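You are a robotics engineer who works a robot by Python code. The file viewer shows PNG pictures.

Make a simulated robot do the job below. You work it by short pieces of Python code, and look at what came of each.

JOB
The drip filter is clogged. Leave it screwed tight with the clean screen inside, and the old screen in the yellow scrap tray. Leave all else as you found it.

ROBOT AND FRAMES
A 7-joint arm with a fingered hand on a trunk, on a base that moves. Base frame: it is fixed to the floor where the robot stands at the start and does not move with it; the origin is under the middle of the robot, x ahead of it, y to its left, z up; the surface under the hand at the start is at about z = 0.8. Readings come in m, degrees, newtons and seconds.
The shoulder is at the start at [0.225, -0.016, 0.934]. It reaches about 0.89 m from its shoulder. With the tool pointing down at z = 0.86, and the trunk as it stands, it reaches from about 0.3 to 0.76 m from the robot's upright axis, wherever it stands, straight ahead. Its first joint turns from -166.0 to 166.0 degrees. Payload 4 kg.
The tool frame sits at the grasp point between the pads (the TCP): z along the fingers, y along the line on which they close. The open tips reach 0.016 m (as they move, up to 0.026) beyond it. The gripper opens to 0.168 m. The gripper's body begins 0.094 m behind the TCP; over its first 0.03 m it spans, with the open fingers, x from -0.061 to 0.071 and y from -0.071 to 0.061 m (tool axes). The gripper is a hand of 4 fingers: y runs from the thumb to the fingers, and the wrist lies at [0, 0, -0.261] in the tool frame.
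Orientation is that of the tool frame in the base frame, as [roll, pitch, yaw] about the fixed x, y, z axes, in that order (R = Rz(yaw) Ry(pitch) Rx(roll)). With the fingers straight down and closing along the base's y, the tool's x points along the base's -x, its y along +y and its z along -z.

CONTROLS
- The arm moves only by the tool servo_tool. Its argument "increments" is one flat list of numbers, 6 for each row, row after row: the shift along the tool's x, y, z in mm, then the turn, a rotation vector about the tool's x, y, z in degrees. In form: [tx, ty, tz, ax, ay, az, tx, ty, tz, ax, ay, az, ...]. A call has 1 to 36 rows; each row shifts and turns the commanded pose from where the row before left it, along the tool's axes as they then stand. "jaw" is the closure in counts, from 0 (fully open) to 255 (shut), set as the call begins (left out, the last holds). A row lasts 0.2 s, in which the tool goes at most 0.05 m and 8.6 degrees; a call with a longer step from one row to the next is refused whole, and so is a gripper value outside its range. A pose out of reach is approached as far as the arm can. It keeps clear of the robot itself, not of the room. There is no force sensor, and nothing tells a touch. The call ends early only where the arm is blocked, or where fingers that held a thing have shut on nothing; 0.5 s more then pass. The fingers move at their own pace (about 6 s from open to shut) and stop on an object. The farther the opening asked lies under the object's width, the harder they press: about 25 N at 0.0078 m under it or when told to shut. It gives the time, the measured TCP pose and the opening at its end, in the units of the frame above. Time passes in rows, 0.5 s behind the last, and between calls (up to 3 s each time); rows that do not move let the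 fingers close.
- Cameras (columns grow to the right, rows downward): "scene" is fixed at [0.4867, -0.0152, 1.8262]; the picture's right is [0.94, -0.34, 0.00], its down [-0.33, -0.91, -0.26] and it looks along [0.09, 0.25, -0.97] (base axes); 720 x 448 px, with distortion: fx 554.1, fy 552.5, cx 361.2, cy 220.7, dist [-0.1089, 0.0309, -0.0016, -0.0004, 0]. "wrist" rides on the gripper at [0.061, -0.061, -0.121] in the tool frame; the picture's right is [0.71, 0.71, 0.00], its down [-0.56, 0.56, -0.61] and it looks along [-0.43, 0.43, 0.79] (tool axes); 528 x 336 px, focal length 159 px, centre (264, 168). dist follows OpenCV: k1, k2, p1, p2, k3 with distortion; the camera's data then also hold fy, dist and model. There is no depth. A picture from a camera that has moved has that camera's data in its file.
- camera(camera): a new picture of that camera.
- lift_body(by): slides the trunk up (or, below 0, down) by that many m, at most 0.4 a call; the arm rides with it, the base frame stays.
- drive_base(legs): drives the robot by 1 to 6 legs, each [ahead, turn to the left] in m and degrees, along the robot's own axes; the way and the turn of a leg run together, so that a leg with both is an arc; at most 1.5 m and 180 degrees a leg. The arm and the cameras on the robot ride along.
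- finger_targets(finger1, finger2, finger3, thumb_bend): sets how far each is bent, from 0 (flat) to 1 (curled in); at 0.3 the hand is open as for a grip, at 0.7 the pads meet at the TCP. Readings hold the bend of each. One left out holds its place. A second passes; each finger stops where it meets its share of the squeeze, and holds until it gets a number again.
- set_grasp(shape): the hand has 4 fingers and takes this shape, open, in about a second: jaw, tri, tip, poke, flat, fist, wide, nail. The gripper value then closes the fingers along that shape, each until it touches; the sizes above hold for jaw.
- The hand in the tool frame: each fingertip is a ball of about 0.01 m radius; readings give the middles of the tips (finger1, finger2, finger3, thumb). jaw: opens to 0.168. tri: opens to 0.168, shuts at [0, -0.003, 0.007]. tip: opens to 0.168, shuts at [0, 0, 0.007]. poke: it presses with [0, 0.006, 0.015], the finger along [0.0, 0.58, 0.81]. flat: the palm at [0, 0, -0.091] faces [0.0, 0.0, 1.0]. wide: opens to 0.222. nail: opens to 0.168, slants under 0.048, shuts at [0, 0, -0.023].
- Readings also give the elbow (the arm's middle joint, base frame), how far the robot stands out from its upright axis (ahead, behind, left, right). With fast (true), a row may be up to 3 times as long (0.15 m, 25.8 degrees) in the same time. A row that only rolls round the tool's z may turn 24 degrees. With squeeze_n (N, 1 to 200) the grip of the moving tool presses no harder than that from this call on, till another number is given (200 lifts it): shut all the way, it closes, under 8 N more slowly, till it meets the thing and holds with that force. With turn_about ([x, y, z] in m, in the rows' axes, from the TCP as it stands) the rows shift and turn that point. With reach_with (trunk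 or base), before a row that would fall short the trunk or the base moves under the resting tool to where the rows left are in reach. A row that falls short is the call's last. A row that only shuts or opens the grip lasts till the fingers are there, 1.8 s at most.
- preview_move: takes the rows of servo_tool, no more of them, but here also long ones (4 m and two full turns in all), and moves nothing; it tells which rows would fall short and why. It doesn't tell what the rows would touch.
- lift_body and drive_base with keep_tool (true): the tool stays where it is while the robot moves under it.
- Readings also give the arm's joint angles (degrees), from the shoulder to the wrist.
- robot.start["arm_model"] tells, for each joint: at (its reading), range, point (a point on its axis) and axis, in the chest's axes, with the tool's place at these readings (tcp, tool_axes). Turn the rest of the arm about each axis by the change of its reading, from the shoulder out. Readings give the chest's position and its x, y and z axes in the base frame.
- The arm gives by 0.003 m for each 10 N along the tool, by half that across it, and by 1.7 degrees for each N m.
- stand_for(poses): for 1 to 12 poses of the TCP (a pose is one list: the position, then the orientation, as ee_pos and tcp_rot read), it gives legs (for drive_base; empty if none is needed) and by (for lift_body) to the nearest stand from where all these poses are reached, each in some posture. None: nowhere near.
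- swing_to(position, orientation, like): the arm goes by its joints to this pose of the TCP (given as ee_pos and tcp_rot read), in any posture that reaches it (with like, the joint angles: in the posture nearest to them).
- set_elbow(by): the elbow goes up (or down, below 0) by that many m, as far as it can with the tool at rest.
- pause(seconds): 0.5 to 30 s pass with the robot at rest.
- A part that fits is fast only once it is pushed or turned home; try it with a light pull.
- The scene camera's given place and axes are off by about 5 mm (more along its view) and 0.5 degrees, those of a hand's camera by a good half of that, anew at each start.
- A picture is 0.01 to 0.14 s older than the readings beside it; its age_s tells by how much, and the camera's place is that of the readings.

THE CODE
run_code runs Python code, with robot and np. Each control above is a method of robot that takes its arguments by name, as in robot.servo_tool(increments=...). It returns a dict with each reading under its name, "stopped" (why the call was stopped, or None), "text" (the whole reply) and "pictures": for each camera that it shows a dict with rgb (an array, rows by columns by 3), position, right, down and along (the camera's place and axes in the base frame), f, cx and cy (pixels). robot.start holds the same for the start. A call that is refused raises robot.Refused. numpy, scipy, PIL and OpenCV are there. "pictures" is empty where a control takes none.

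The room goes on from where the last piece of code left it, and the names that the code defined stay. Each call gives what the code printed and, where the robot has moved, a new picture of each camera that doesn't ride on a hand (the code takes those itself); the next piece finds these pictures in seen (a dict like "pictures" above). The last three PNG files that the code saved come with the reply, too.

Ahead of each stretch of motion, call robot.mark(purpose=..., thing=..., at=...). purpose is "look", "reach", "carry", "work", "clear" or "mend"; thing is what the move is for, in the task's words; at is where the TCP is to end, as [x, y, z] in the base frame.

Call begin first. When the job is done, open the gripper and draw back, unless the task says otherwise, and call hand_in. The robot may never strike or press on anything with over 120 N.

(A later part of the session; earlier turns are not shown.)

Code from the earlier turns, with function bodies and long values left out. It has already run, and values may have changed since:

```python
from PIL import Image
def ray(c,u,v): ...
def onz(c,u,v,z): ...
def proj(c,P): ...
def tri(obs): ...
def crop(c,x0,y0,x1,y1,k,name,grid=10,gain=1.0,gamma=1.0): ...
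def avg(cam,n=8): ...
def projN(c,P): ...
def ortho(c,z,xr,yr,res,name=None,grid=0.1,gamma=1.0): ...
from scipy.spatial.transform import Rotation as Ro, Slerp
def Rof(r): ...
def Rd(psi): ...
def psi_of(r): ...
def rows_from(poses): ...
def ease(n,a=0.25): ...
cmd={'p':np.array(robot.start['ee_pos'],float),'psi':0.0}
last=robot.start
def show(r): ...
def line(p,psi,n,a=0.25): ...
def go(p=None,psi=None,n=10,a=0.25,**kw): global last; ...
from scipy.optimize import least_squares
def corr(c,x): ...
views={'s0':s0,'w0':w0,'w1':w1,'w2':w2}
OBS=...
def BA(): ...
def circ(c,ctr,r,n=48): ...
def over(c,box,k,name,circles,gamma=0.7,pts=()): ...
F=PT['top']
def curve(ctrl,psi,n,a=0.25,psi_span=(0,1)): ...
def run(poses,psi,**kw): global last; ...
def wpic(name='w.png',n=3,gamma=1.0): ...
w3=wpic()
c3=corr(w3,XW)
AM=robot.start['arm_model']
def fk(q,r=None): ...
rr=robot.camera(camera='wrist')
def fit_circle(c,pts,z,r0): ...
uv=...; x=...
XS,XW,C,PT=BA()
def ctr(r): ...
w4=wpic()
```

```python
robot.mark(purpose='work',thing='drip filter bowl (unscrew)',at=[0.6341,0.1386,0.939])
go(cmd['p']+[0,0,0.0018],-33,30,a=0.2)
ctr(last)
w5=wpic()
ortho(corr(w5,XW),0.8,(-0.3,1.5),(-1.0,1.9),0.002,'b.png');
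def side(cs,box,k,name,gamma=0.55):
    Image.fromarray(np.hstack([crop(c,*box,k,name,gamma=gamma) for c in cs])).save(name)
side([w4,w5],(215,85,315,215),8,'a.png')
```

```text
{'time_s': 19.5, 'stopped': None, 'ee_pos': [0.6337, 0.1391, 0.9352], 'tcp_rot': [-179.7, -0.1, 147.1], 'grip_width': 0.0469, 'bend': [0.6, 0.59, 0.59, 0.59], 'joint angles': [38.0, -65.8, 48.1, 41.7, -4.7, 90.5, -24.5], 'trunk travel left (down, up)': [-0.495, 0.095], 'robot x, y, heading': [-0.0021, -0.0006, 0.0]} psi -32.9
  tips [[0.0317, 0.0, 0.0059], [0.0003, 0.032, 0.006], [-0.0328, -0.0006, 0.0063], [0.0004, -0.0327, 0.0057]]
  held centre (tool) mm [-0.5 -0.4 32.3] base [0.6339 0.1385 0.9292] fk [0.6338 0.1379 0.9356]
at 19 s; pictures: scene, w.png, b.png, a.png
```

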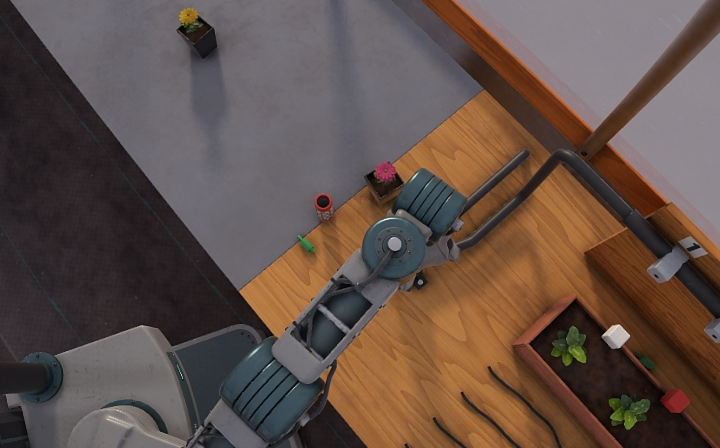

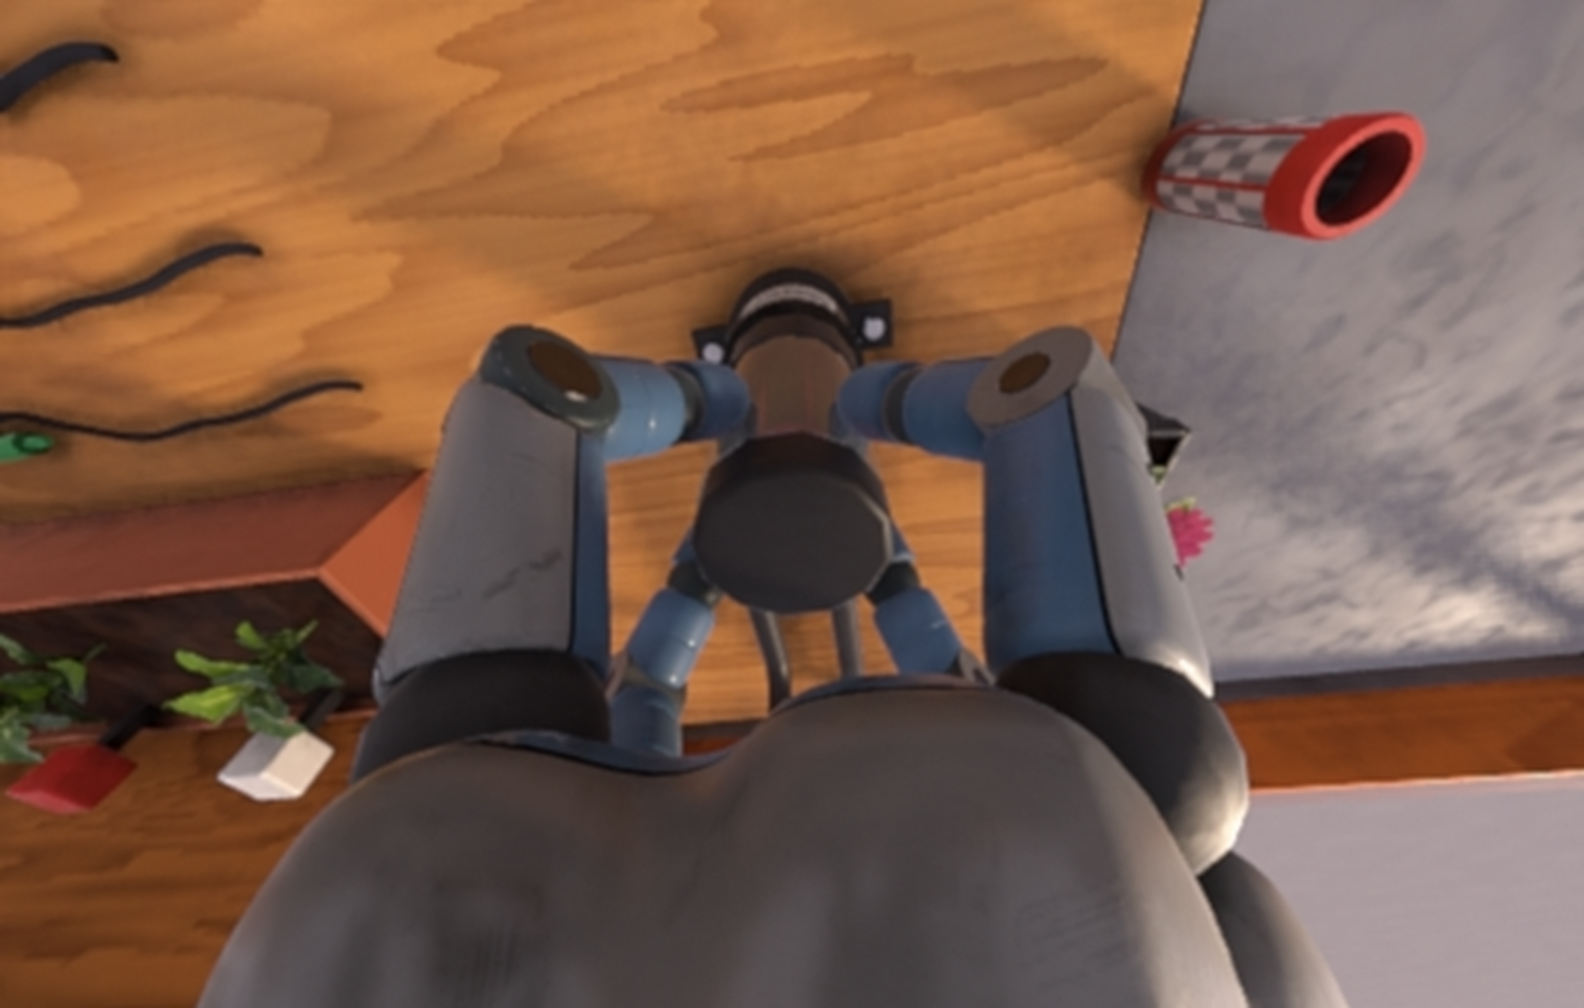

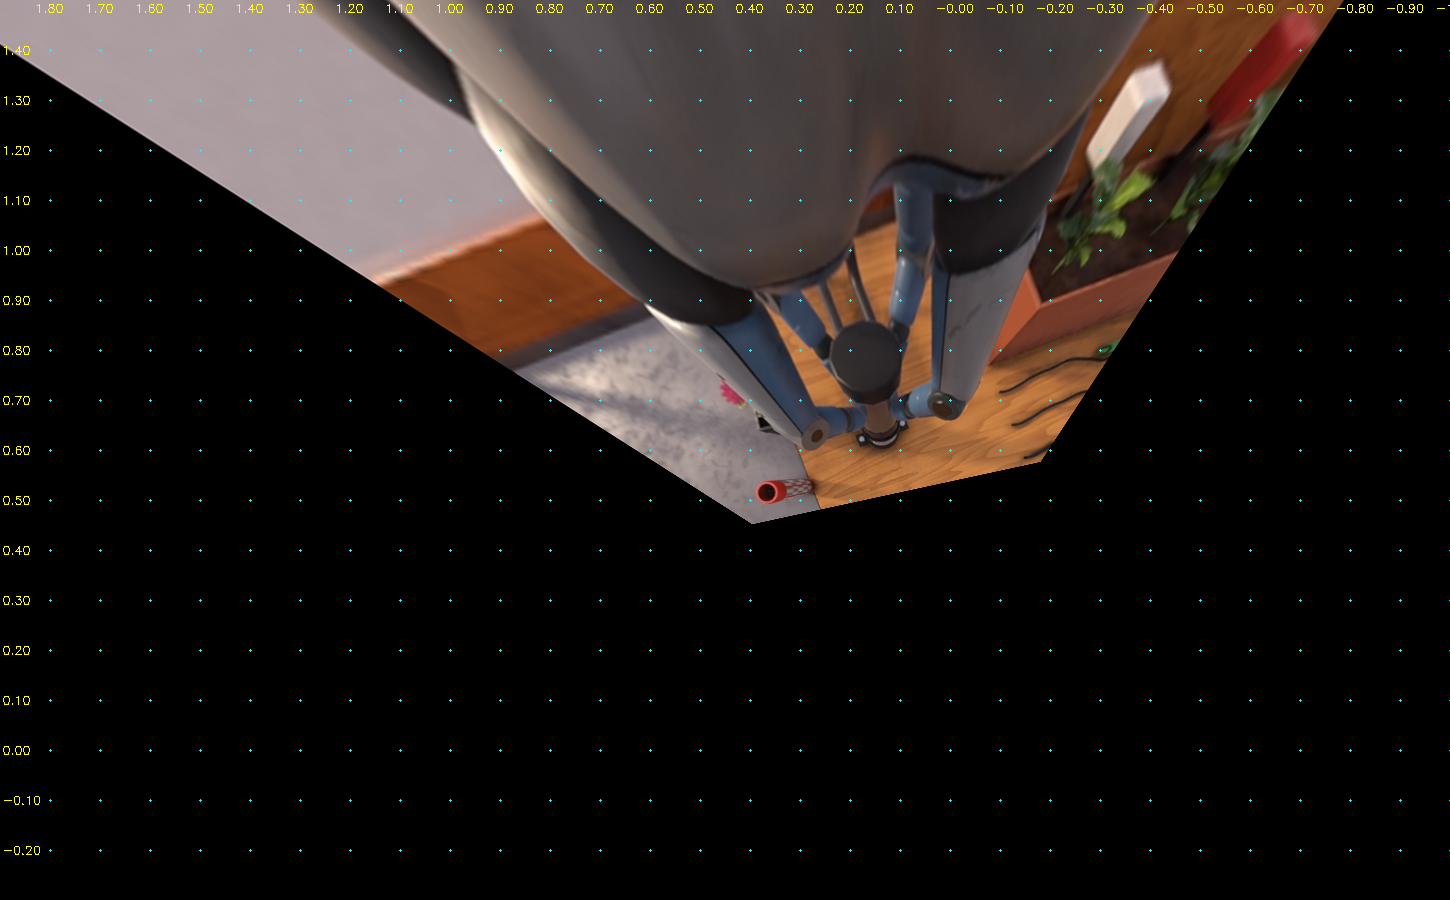

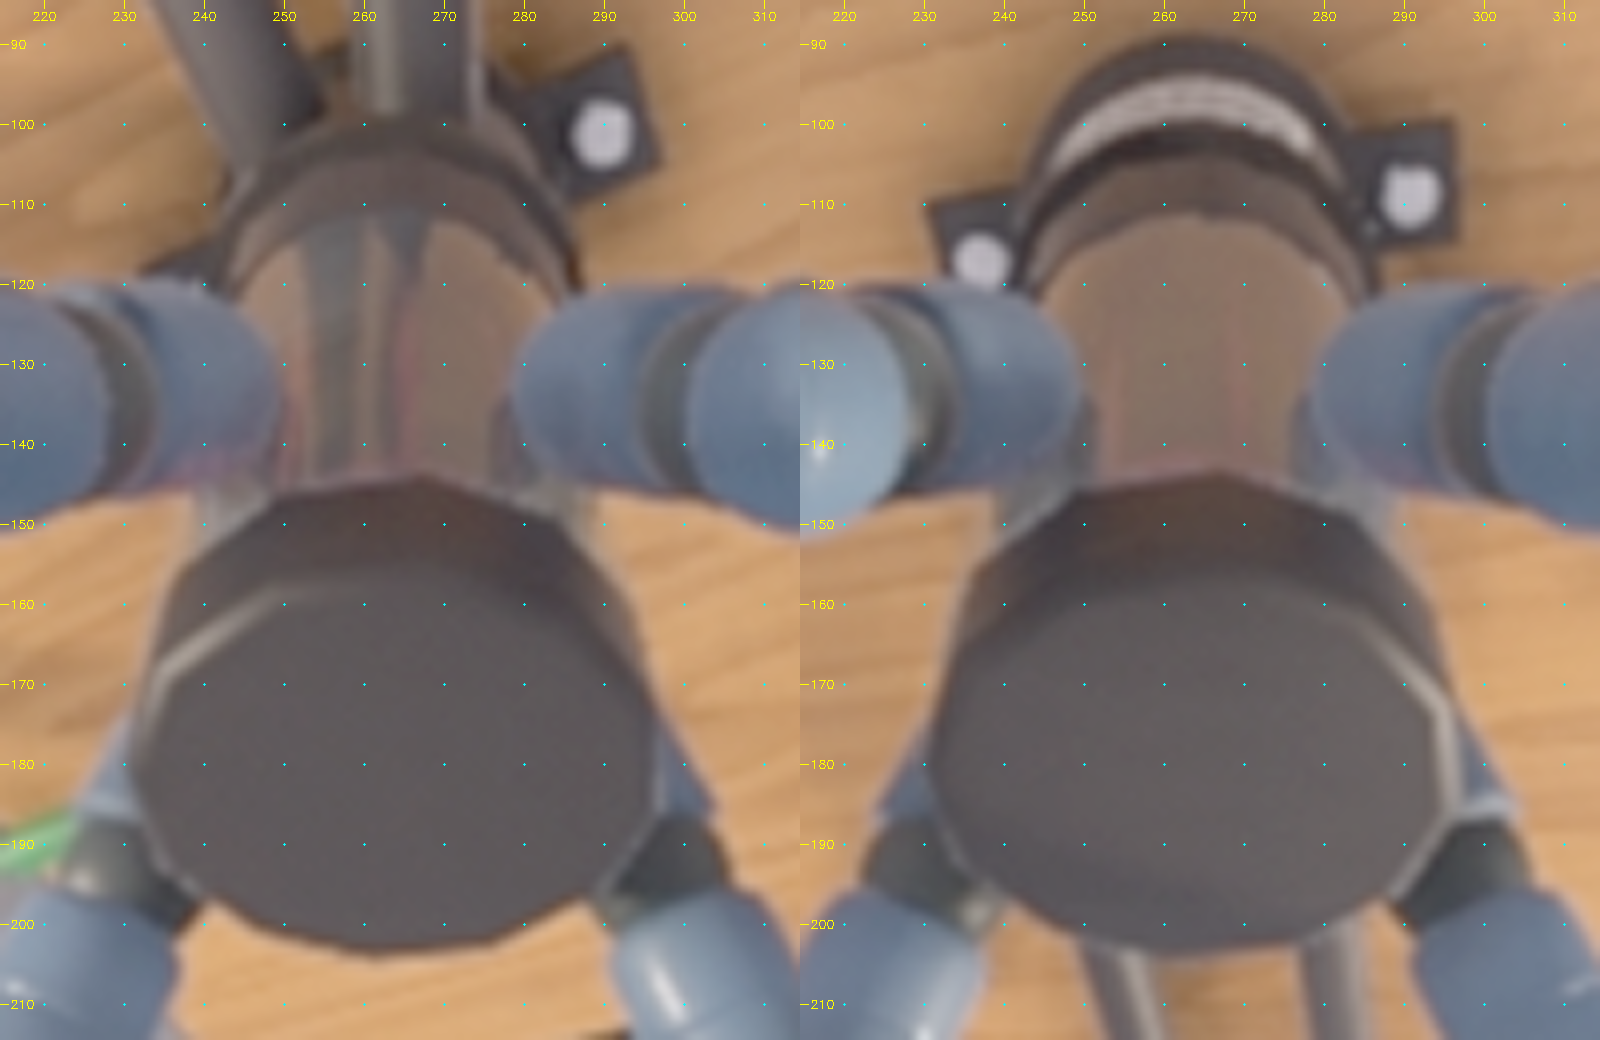

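```python
print(robot.preview_move(increments=rows_from(line(cmd['p']+[0,0,0.0015],110,20)))['text'])
go(cmd['p']+[0,0,0.0015],110,21,a=0.2)
ctr(last)
w6=wpic()
ortho(corr(w6,XW),0.8,(-0.3,1.5),(-1.0,1.9),0.002,'b.png');
side([w5,w6],(215,85,315,215),8,'a.png')
```

```text
every row is in reach
fingertips at the last pose, as now bent (base frame): [[0.644, 0.11, 0.932], [0.604, 0.128, 0.932], [0.623, 0.17, 0.932], [0.664, 0.15, 0.932]]
{'time_s': 24.2, 'stopped': None, 'ee_pos': [0.633, 0.1369, 0.9364], 'tcp_rot': [-180.0, -0.1, -69.9], 'grip_width': 0.0469, 'bend': [0.6, 0.59, 0.59, 0.59], 'joint angles': [21.4, -38.2, 47.6, 42.2, -67.0, 90.1, -116.3], 'trunk travel left (down, up)': [-0.495, 0.095], 'robot x, y, heading': [-0.0021, -0.0006, 0.0]} psi 110.1
  tips [[0.0317, 0.0, 0.0059], [0.0003, 0.032, 0.006], [-0.0328, -0.0006, 0.0063], [0.0004, -0.0327, 0.0057]]
  held centre (tool) mm [-0.5 -0.4 32.3] base [0.6331 0.1375 0.9304] fk [0.6344 0.1377 0.9372]
at 24 s; pictures: scene, w.png, b.png, a.png
```

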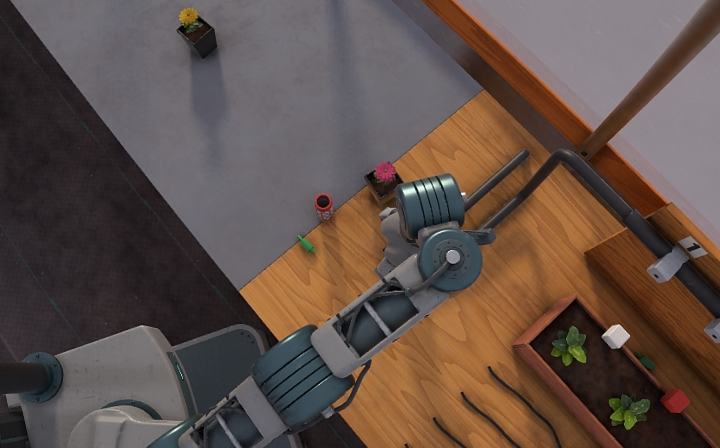

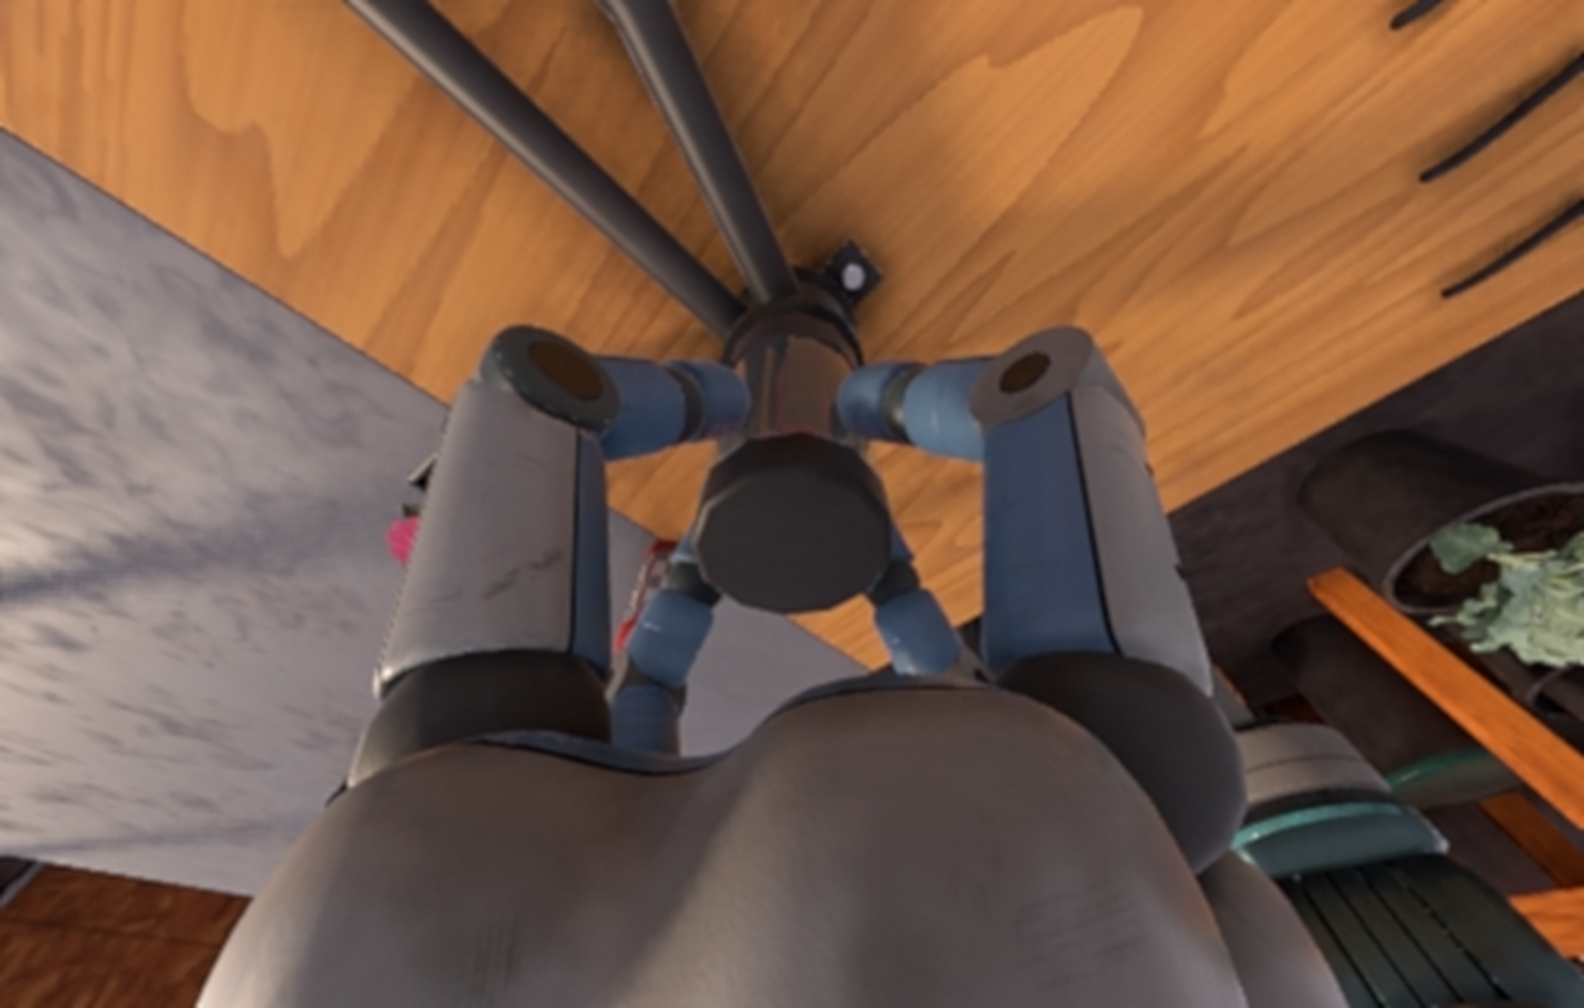

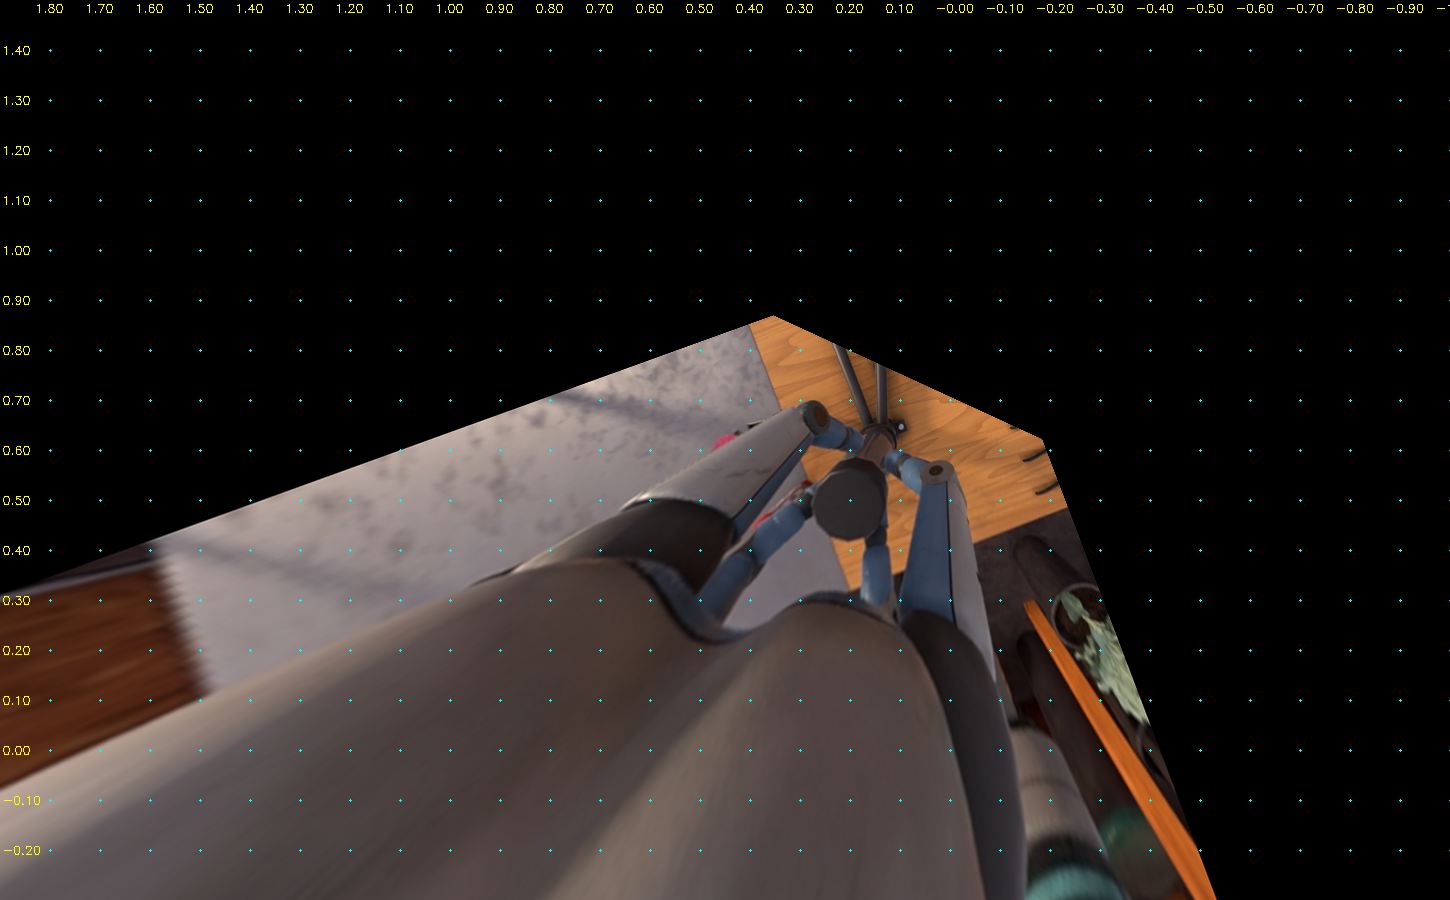

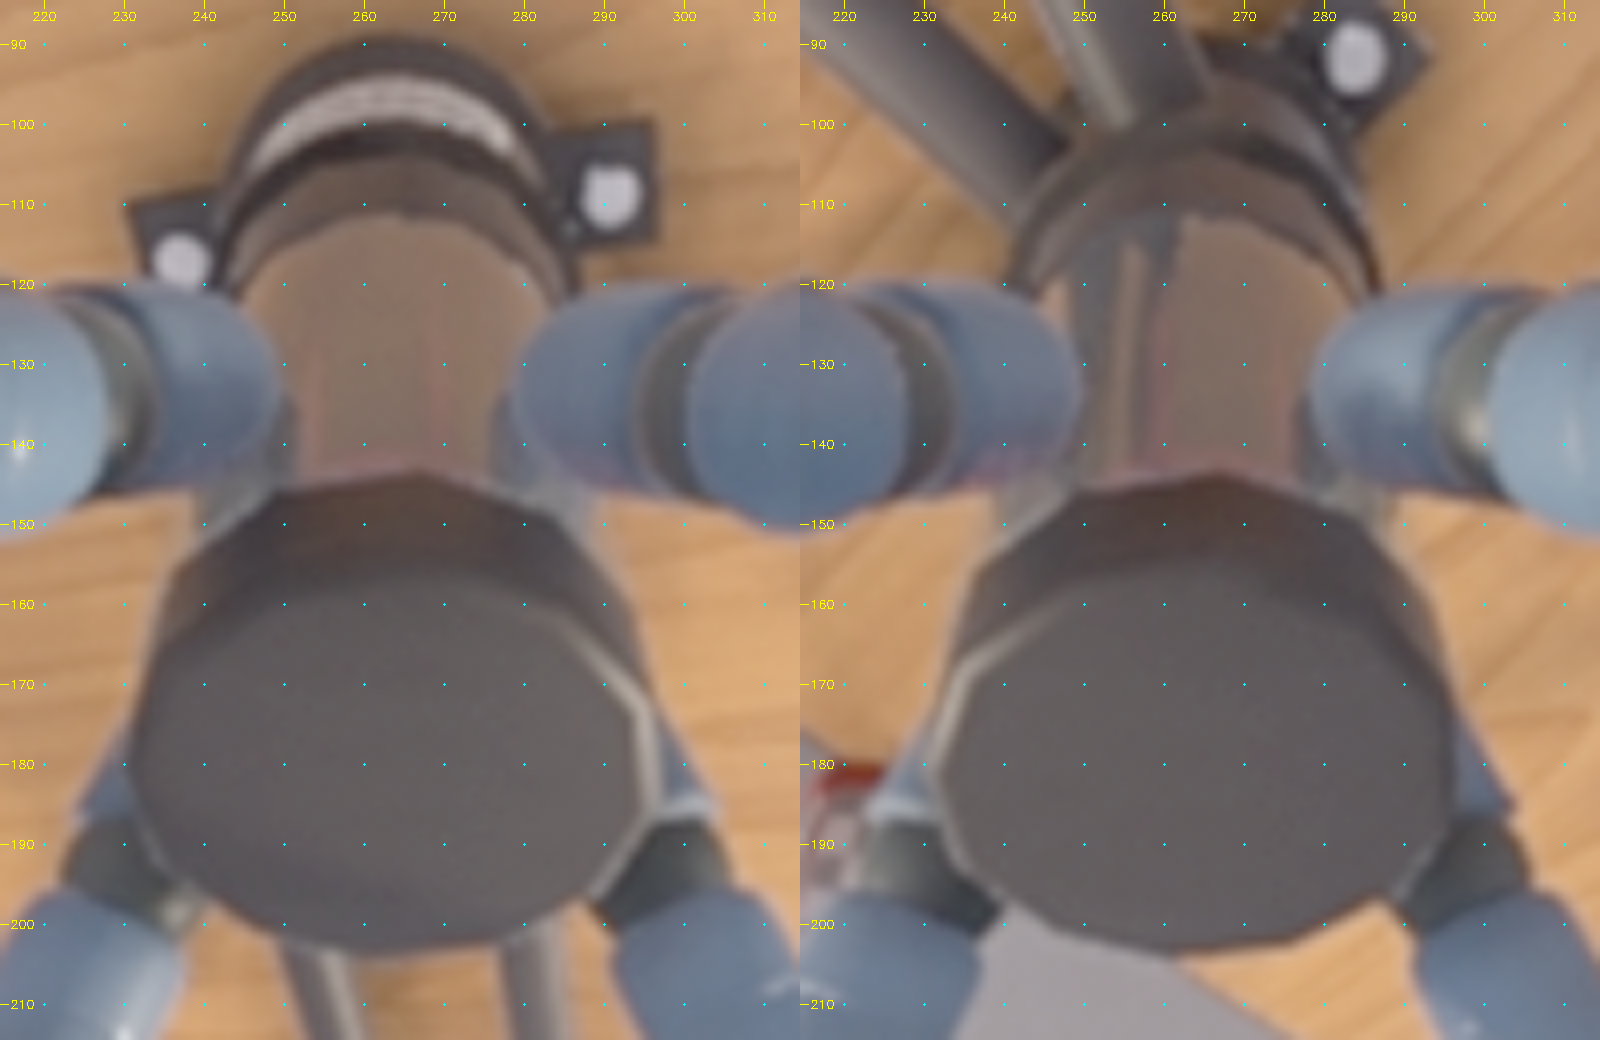

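```python
ps=[(cmd['p']+np.array([0,0,0.0005*t+0.0045*max(0,(t-0.5)*2)**2]),Rd(110+50*t)) for t in ease(9,0.25)]
print(robot.preview_move(increments=rows_from(ps))['text'])
run(ps,160)
ctr(last)
w7=wpic()
side([w6,w7],(215,75,315,215),8,'a.png')
```

```text
every row is in reach
fingertips at the last pose, as now bent (base frame): [[0.663, 0.129, 0.937], [0.623, 0.109, 0.937], [0.603, 0.151, 0.937], [0.645, 0.169, 0.937]]
{'time_s': 26.5, 'stopped': None, 'ee_pos': [0.6338, 0.1383, 0.9363], 'tcp_rot': [179.8, 0.3, -20.1], 'grip_width': 0.0469, 'bend': [0.6, 0.59, 0.59, 0.59], 'joint angles': [16.7, -31.7, 46.8, 43.5, -72.5, 90.0, -162.4], 'trunk travel left (down, up)': [-0.495, 0.095], 'robot x, y, heading': [-0.0021, -0.0006, 0.0]} psi 159.9
  tips [[0.0317, 0.0, 0.0059], [0.0003, 0.032, 0.006], [-0.0328, -0.0006, 0.0063], [0.0004, -0.0327, 0.0057]]
  held centre (tool) mm [-0.5 -0.4 32.3] base [0.6334 0.1388 0.9303] fk [0.6347 0.1373 0.9381]
at 26 s; pictures: scene, w.png, a.png
```

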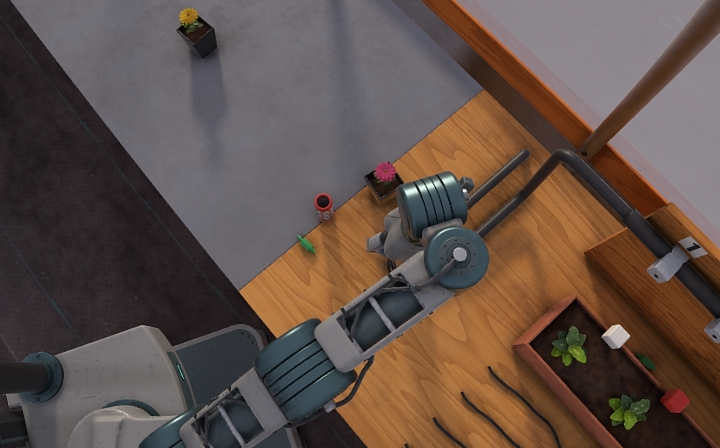

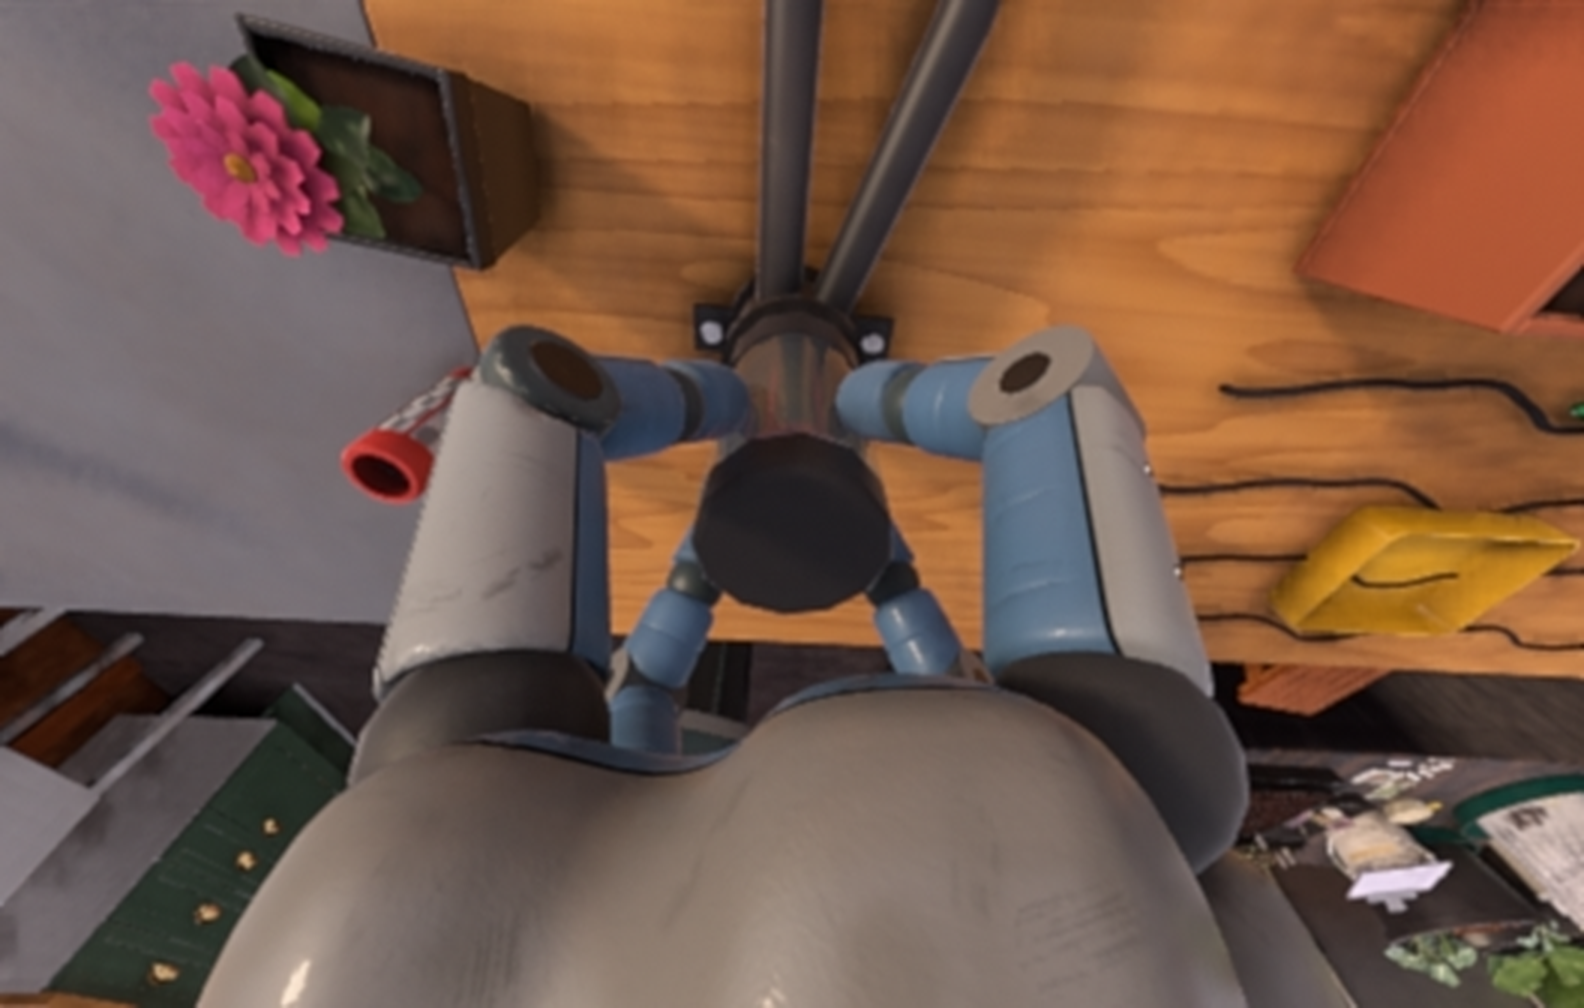

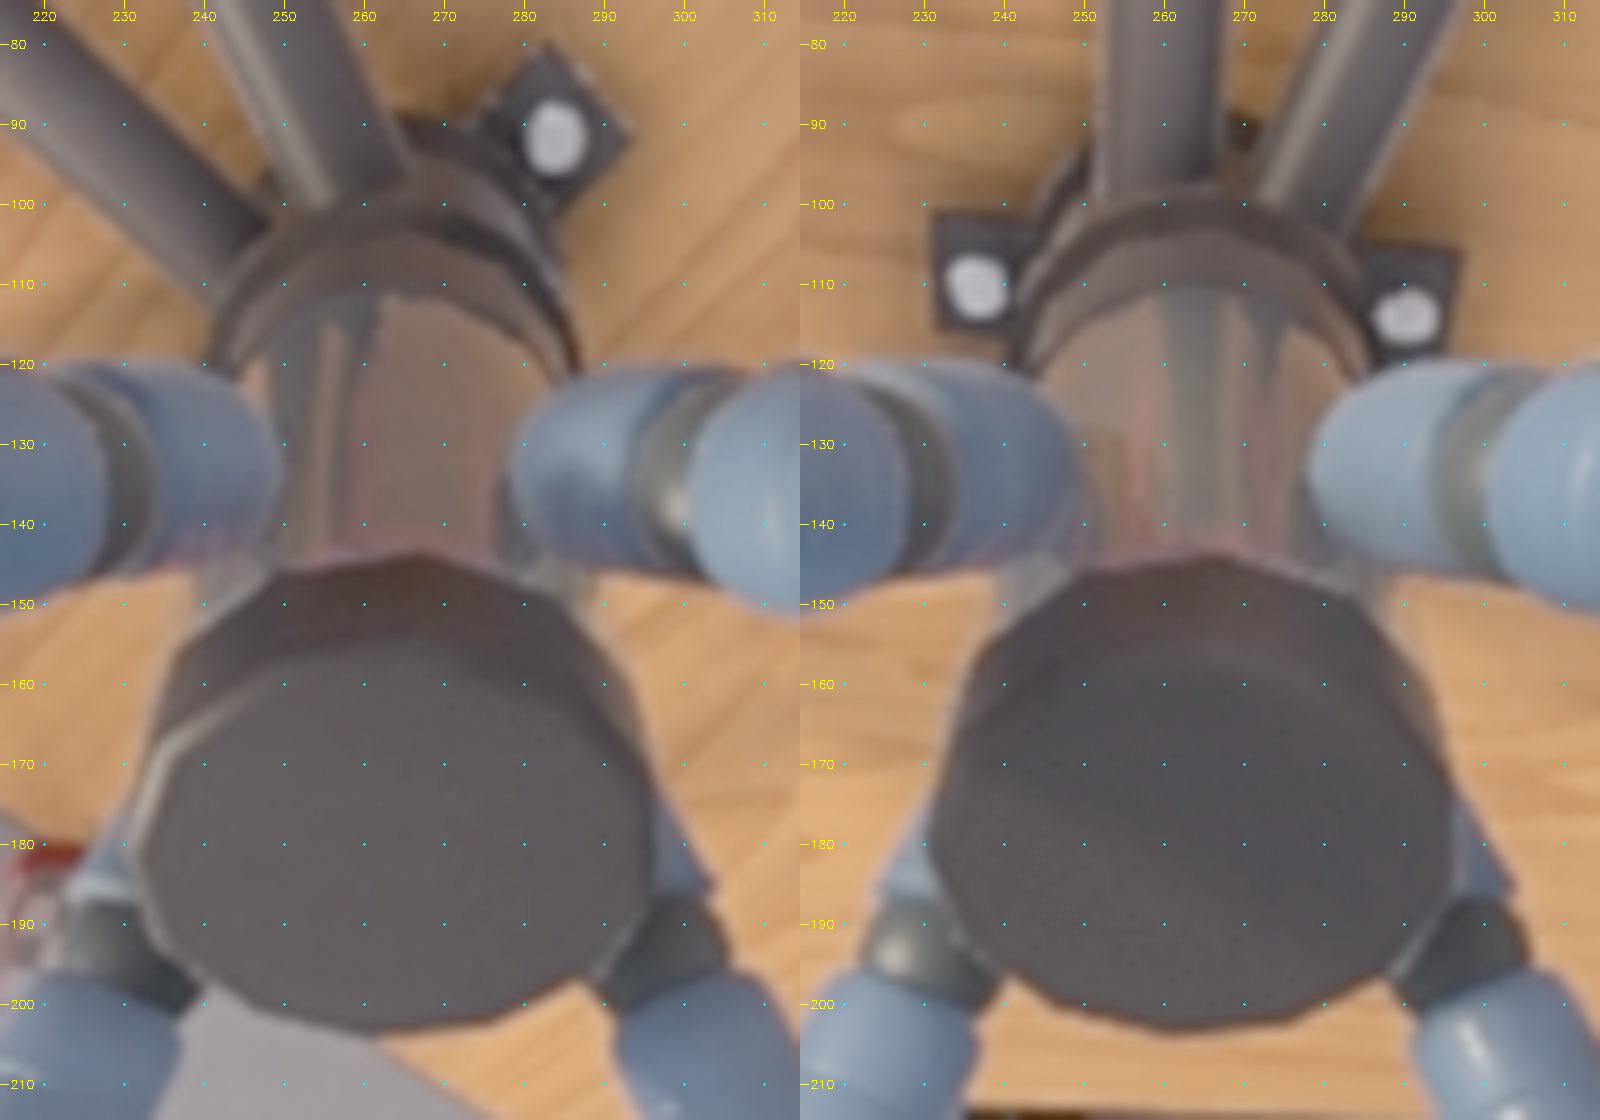

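```python
ortho(corr(w7,XW),0.8,(0.3,1.0),(-0.7,0.5),0.001,'b.png',grid=0.05);
robot.mark(purpose='reach',thing='drip filter bowl (new grip)',at=[0.634,0.1385,0.9375])
inc=[0,0,1.5,0,0,0]*3+[0]*6
S=ease(19,0.2)
for d in np.diff(S): inc+=[0,0,0,0,0,float(360*d)]
print(max(np.diff(S))*360, robot.preview_move(increments=inc)['text'])
last=robot.servo_tool(increments=inc,jaw=140); show(last)
cmd['p']=cmd['p']-[0,0,0.0045]; cmd['psi']=-200
print(cmd, fk(last['joint angles'],last)[0])
```

```text
22.1193625666054 every row is in reach
fingertips at the last pose, as now bent (base frame): [[0.663, 0.129, 0.933], [0.623, 0.109, 0.933], [0.603, 0.151, 0.933], [0.645, 0.169, 0.933]]
{'time_s': 31.7, 'stopped': None, 'ee_pos': [0.6348, 0.1389, 0.9382], 'tcp_rot': [-180.0, 0.0, -20.1], 'grip_width': 0.0759, 'bend': [0.52, 0.52, 0.52, 0.52], 'joint angles': [18.7, -52.2, 47.1, 42.9, 69.7, 90.1, 73.9], 'trunk travel left (down, up)': [-0.495, 0.095], 'robot x, y, heading': [-0.0021, -0.0006, 0.0]} psi 159.9
  tips [[0.0478, 0.0, 0.0063], [0.0001, 0.0486, 0.0072], [-0.0464, 0.0001, 0.0076], [0.0003, -0.0464, 0.0071]]
{'p': array([0.6341, 0.1386, 0.9393]), 'psi': -200} [0.63478855 0.1398379  0.93855457]
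at 32 s; pictures: scene, b.png
```

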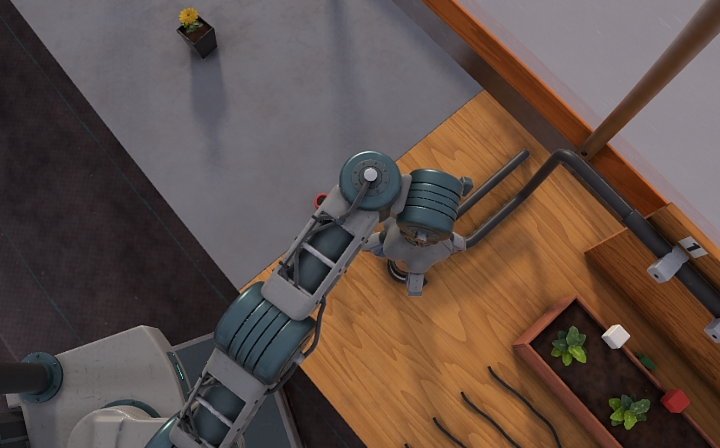

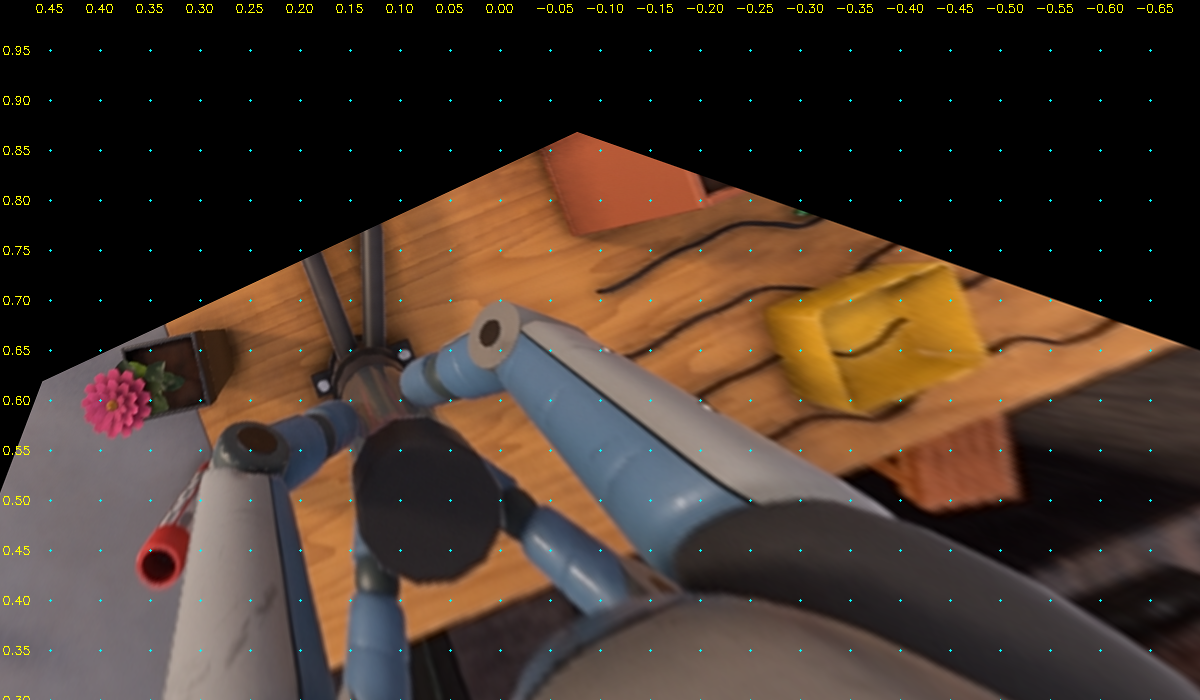

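```python
cmd['p']=np.array([0.6343,0.1386,0.9383])
last=robot.servo_tool(increments=[0]*6,jaw=255); show(last); ctr(last)
w8=avg('wrist',3)
robot.mark(purpose='work',thing='drip filter bowl (unscrew)',at=[0.634,0.1386,0.944])
ps=[(cmd['p']+np.array([0,0,0.0016*t+0.0035*t]),Rd(-200+190*t)) for t in ease(28,0.2)]
run(ps,-10)
ctr(last)
w9=wpic()
side([w8,w9],(215,75,315,215),8,'a.png')
```

```text
{'time_s': 34.1, 'stopped': None, 'ee_pos': [0.635, 0.1386, 0.9377], 'tcp_rot': [179.9, 0.1, -20.1], 'grip_width': 0.0477, 'bend': [0.59, 0.59, 0.6, 0.59], 'joint angles': [18.5, -52.0, 47.0, 43.2, 69.6, 90.1, 73.9], 'trunk travel left (down, up)': [-0.495, 0.095], 'robot x, y, heading': [-0.0021, -0.0006, 0.0]} psi 159.9
  tips [[0.0319, 0.0002, 0.006], [-0.0007, 0.0325, 0.0051], [-0.0323, -0.0002, 0.0056], [0.0005, -0.0318, 0.0057]]
  held centre (tool) mm [-0.2  0.3 32.1] base [0.6347 0.1383 0.9321] fk [0.6344 0.1397 0.9378]
{'time_s': 40.2, 'stopped': None, 'ee_pos': [0.6348, 0.1355, 0.9404], 'tcp_rot': [-179.9, -0.1, 170.1], 'grip_width': 0.048, 'bend': [0.59, 0.59, 0.6, 0.59], 'joint angles': [40.5, -69.1, 50.8, 36.1, -0.7, 93.2, -50.9], 'trunk travel left (down, up)': [-0.495, 0.095], 'robot x, y, heading': [-0.0021, -0.0006, 0.0]} psi -9.9
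  tips [[0.0319, 0.0002, 0.006], [-0.0007, 0.0325, 0.0051], [-0.0323, -0.0002, 0.0056], [0.0005, -0.0318, 0.0057]]
  held centre (tool) mm [-0.2  0.3 32.1] base [0.635  0.1358 0.9348] fk [0.6351 0.1359 0.939 ]
at 40 s; pictures: scene, w.png, a.png
```

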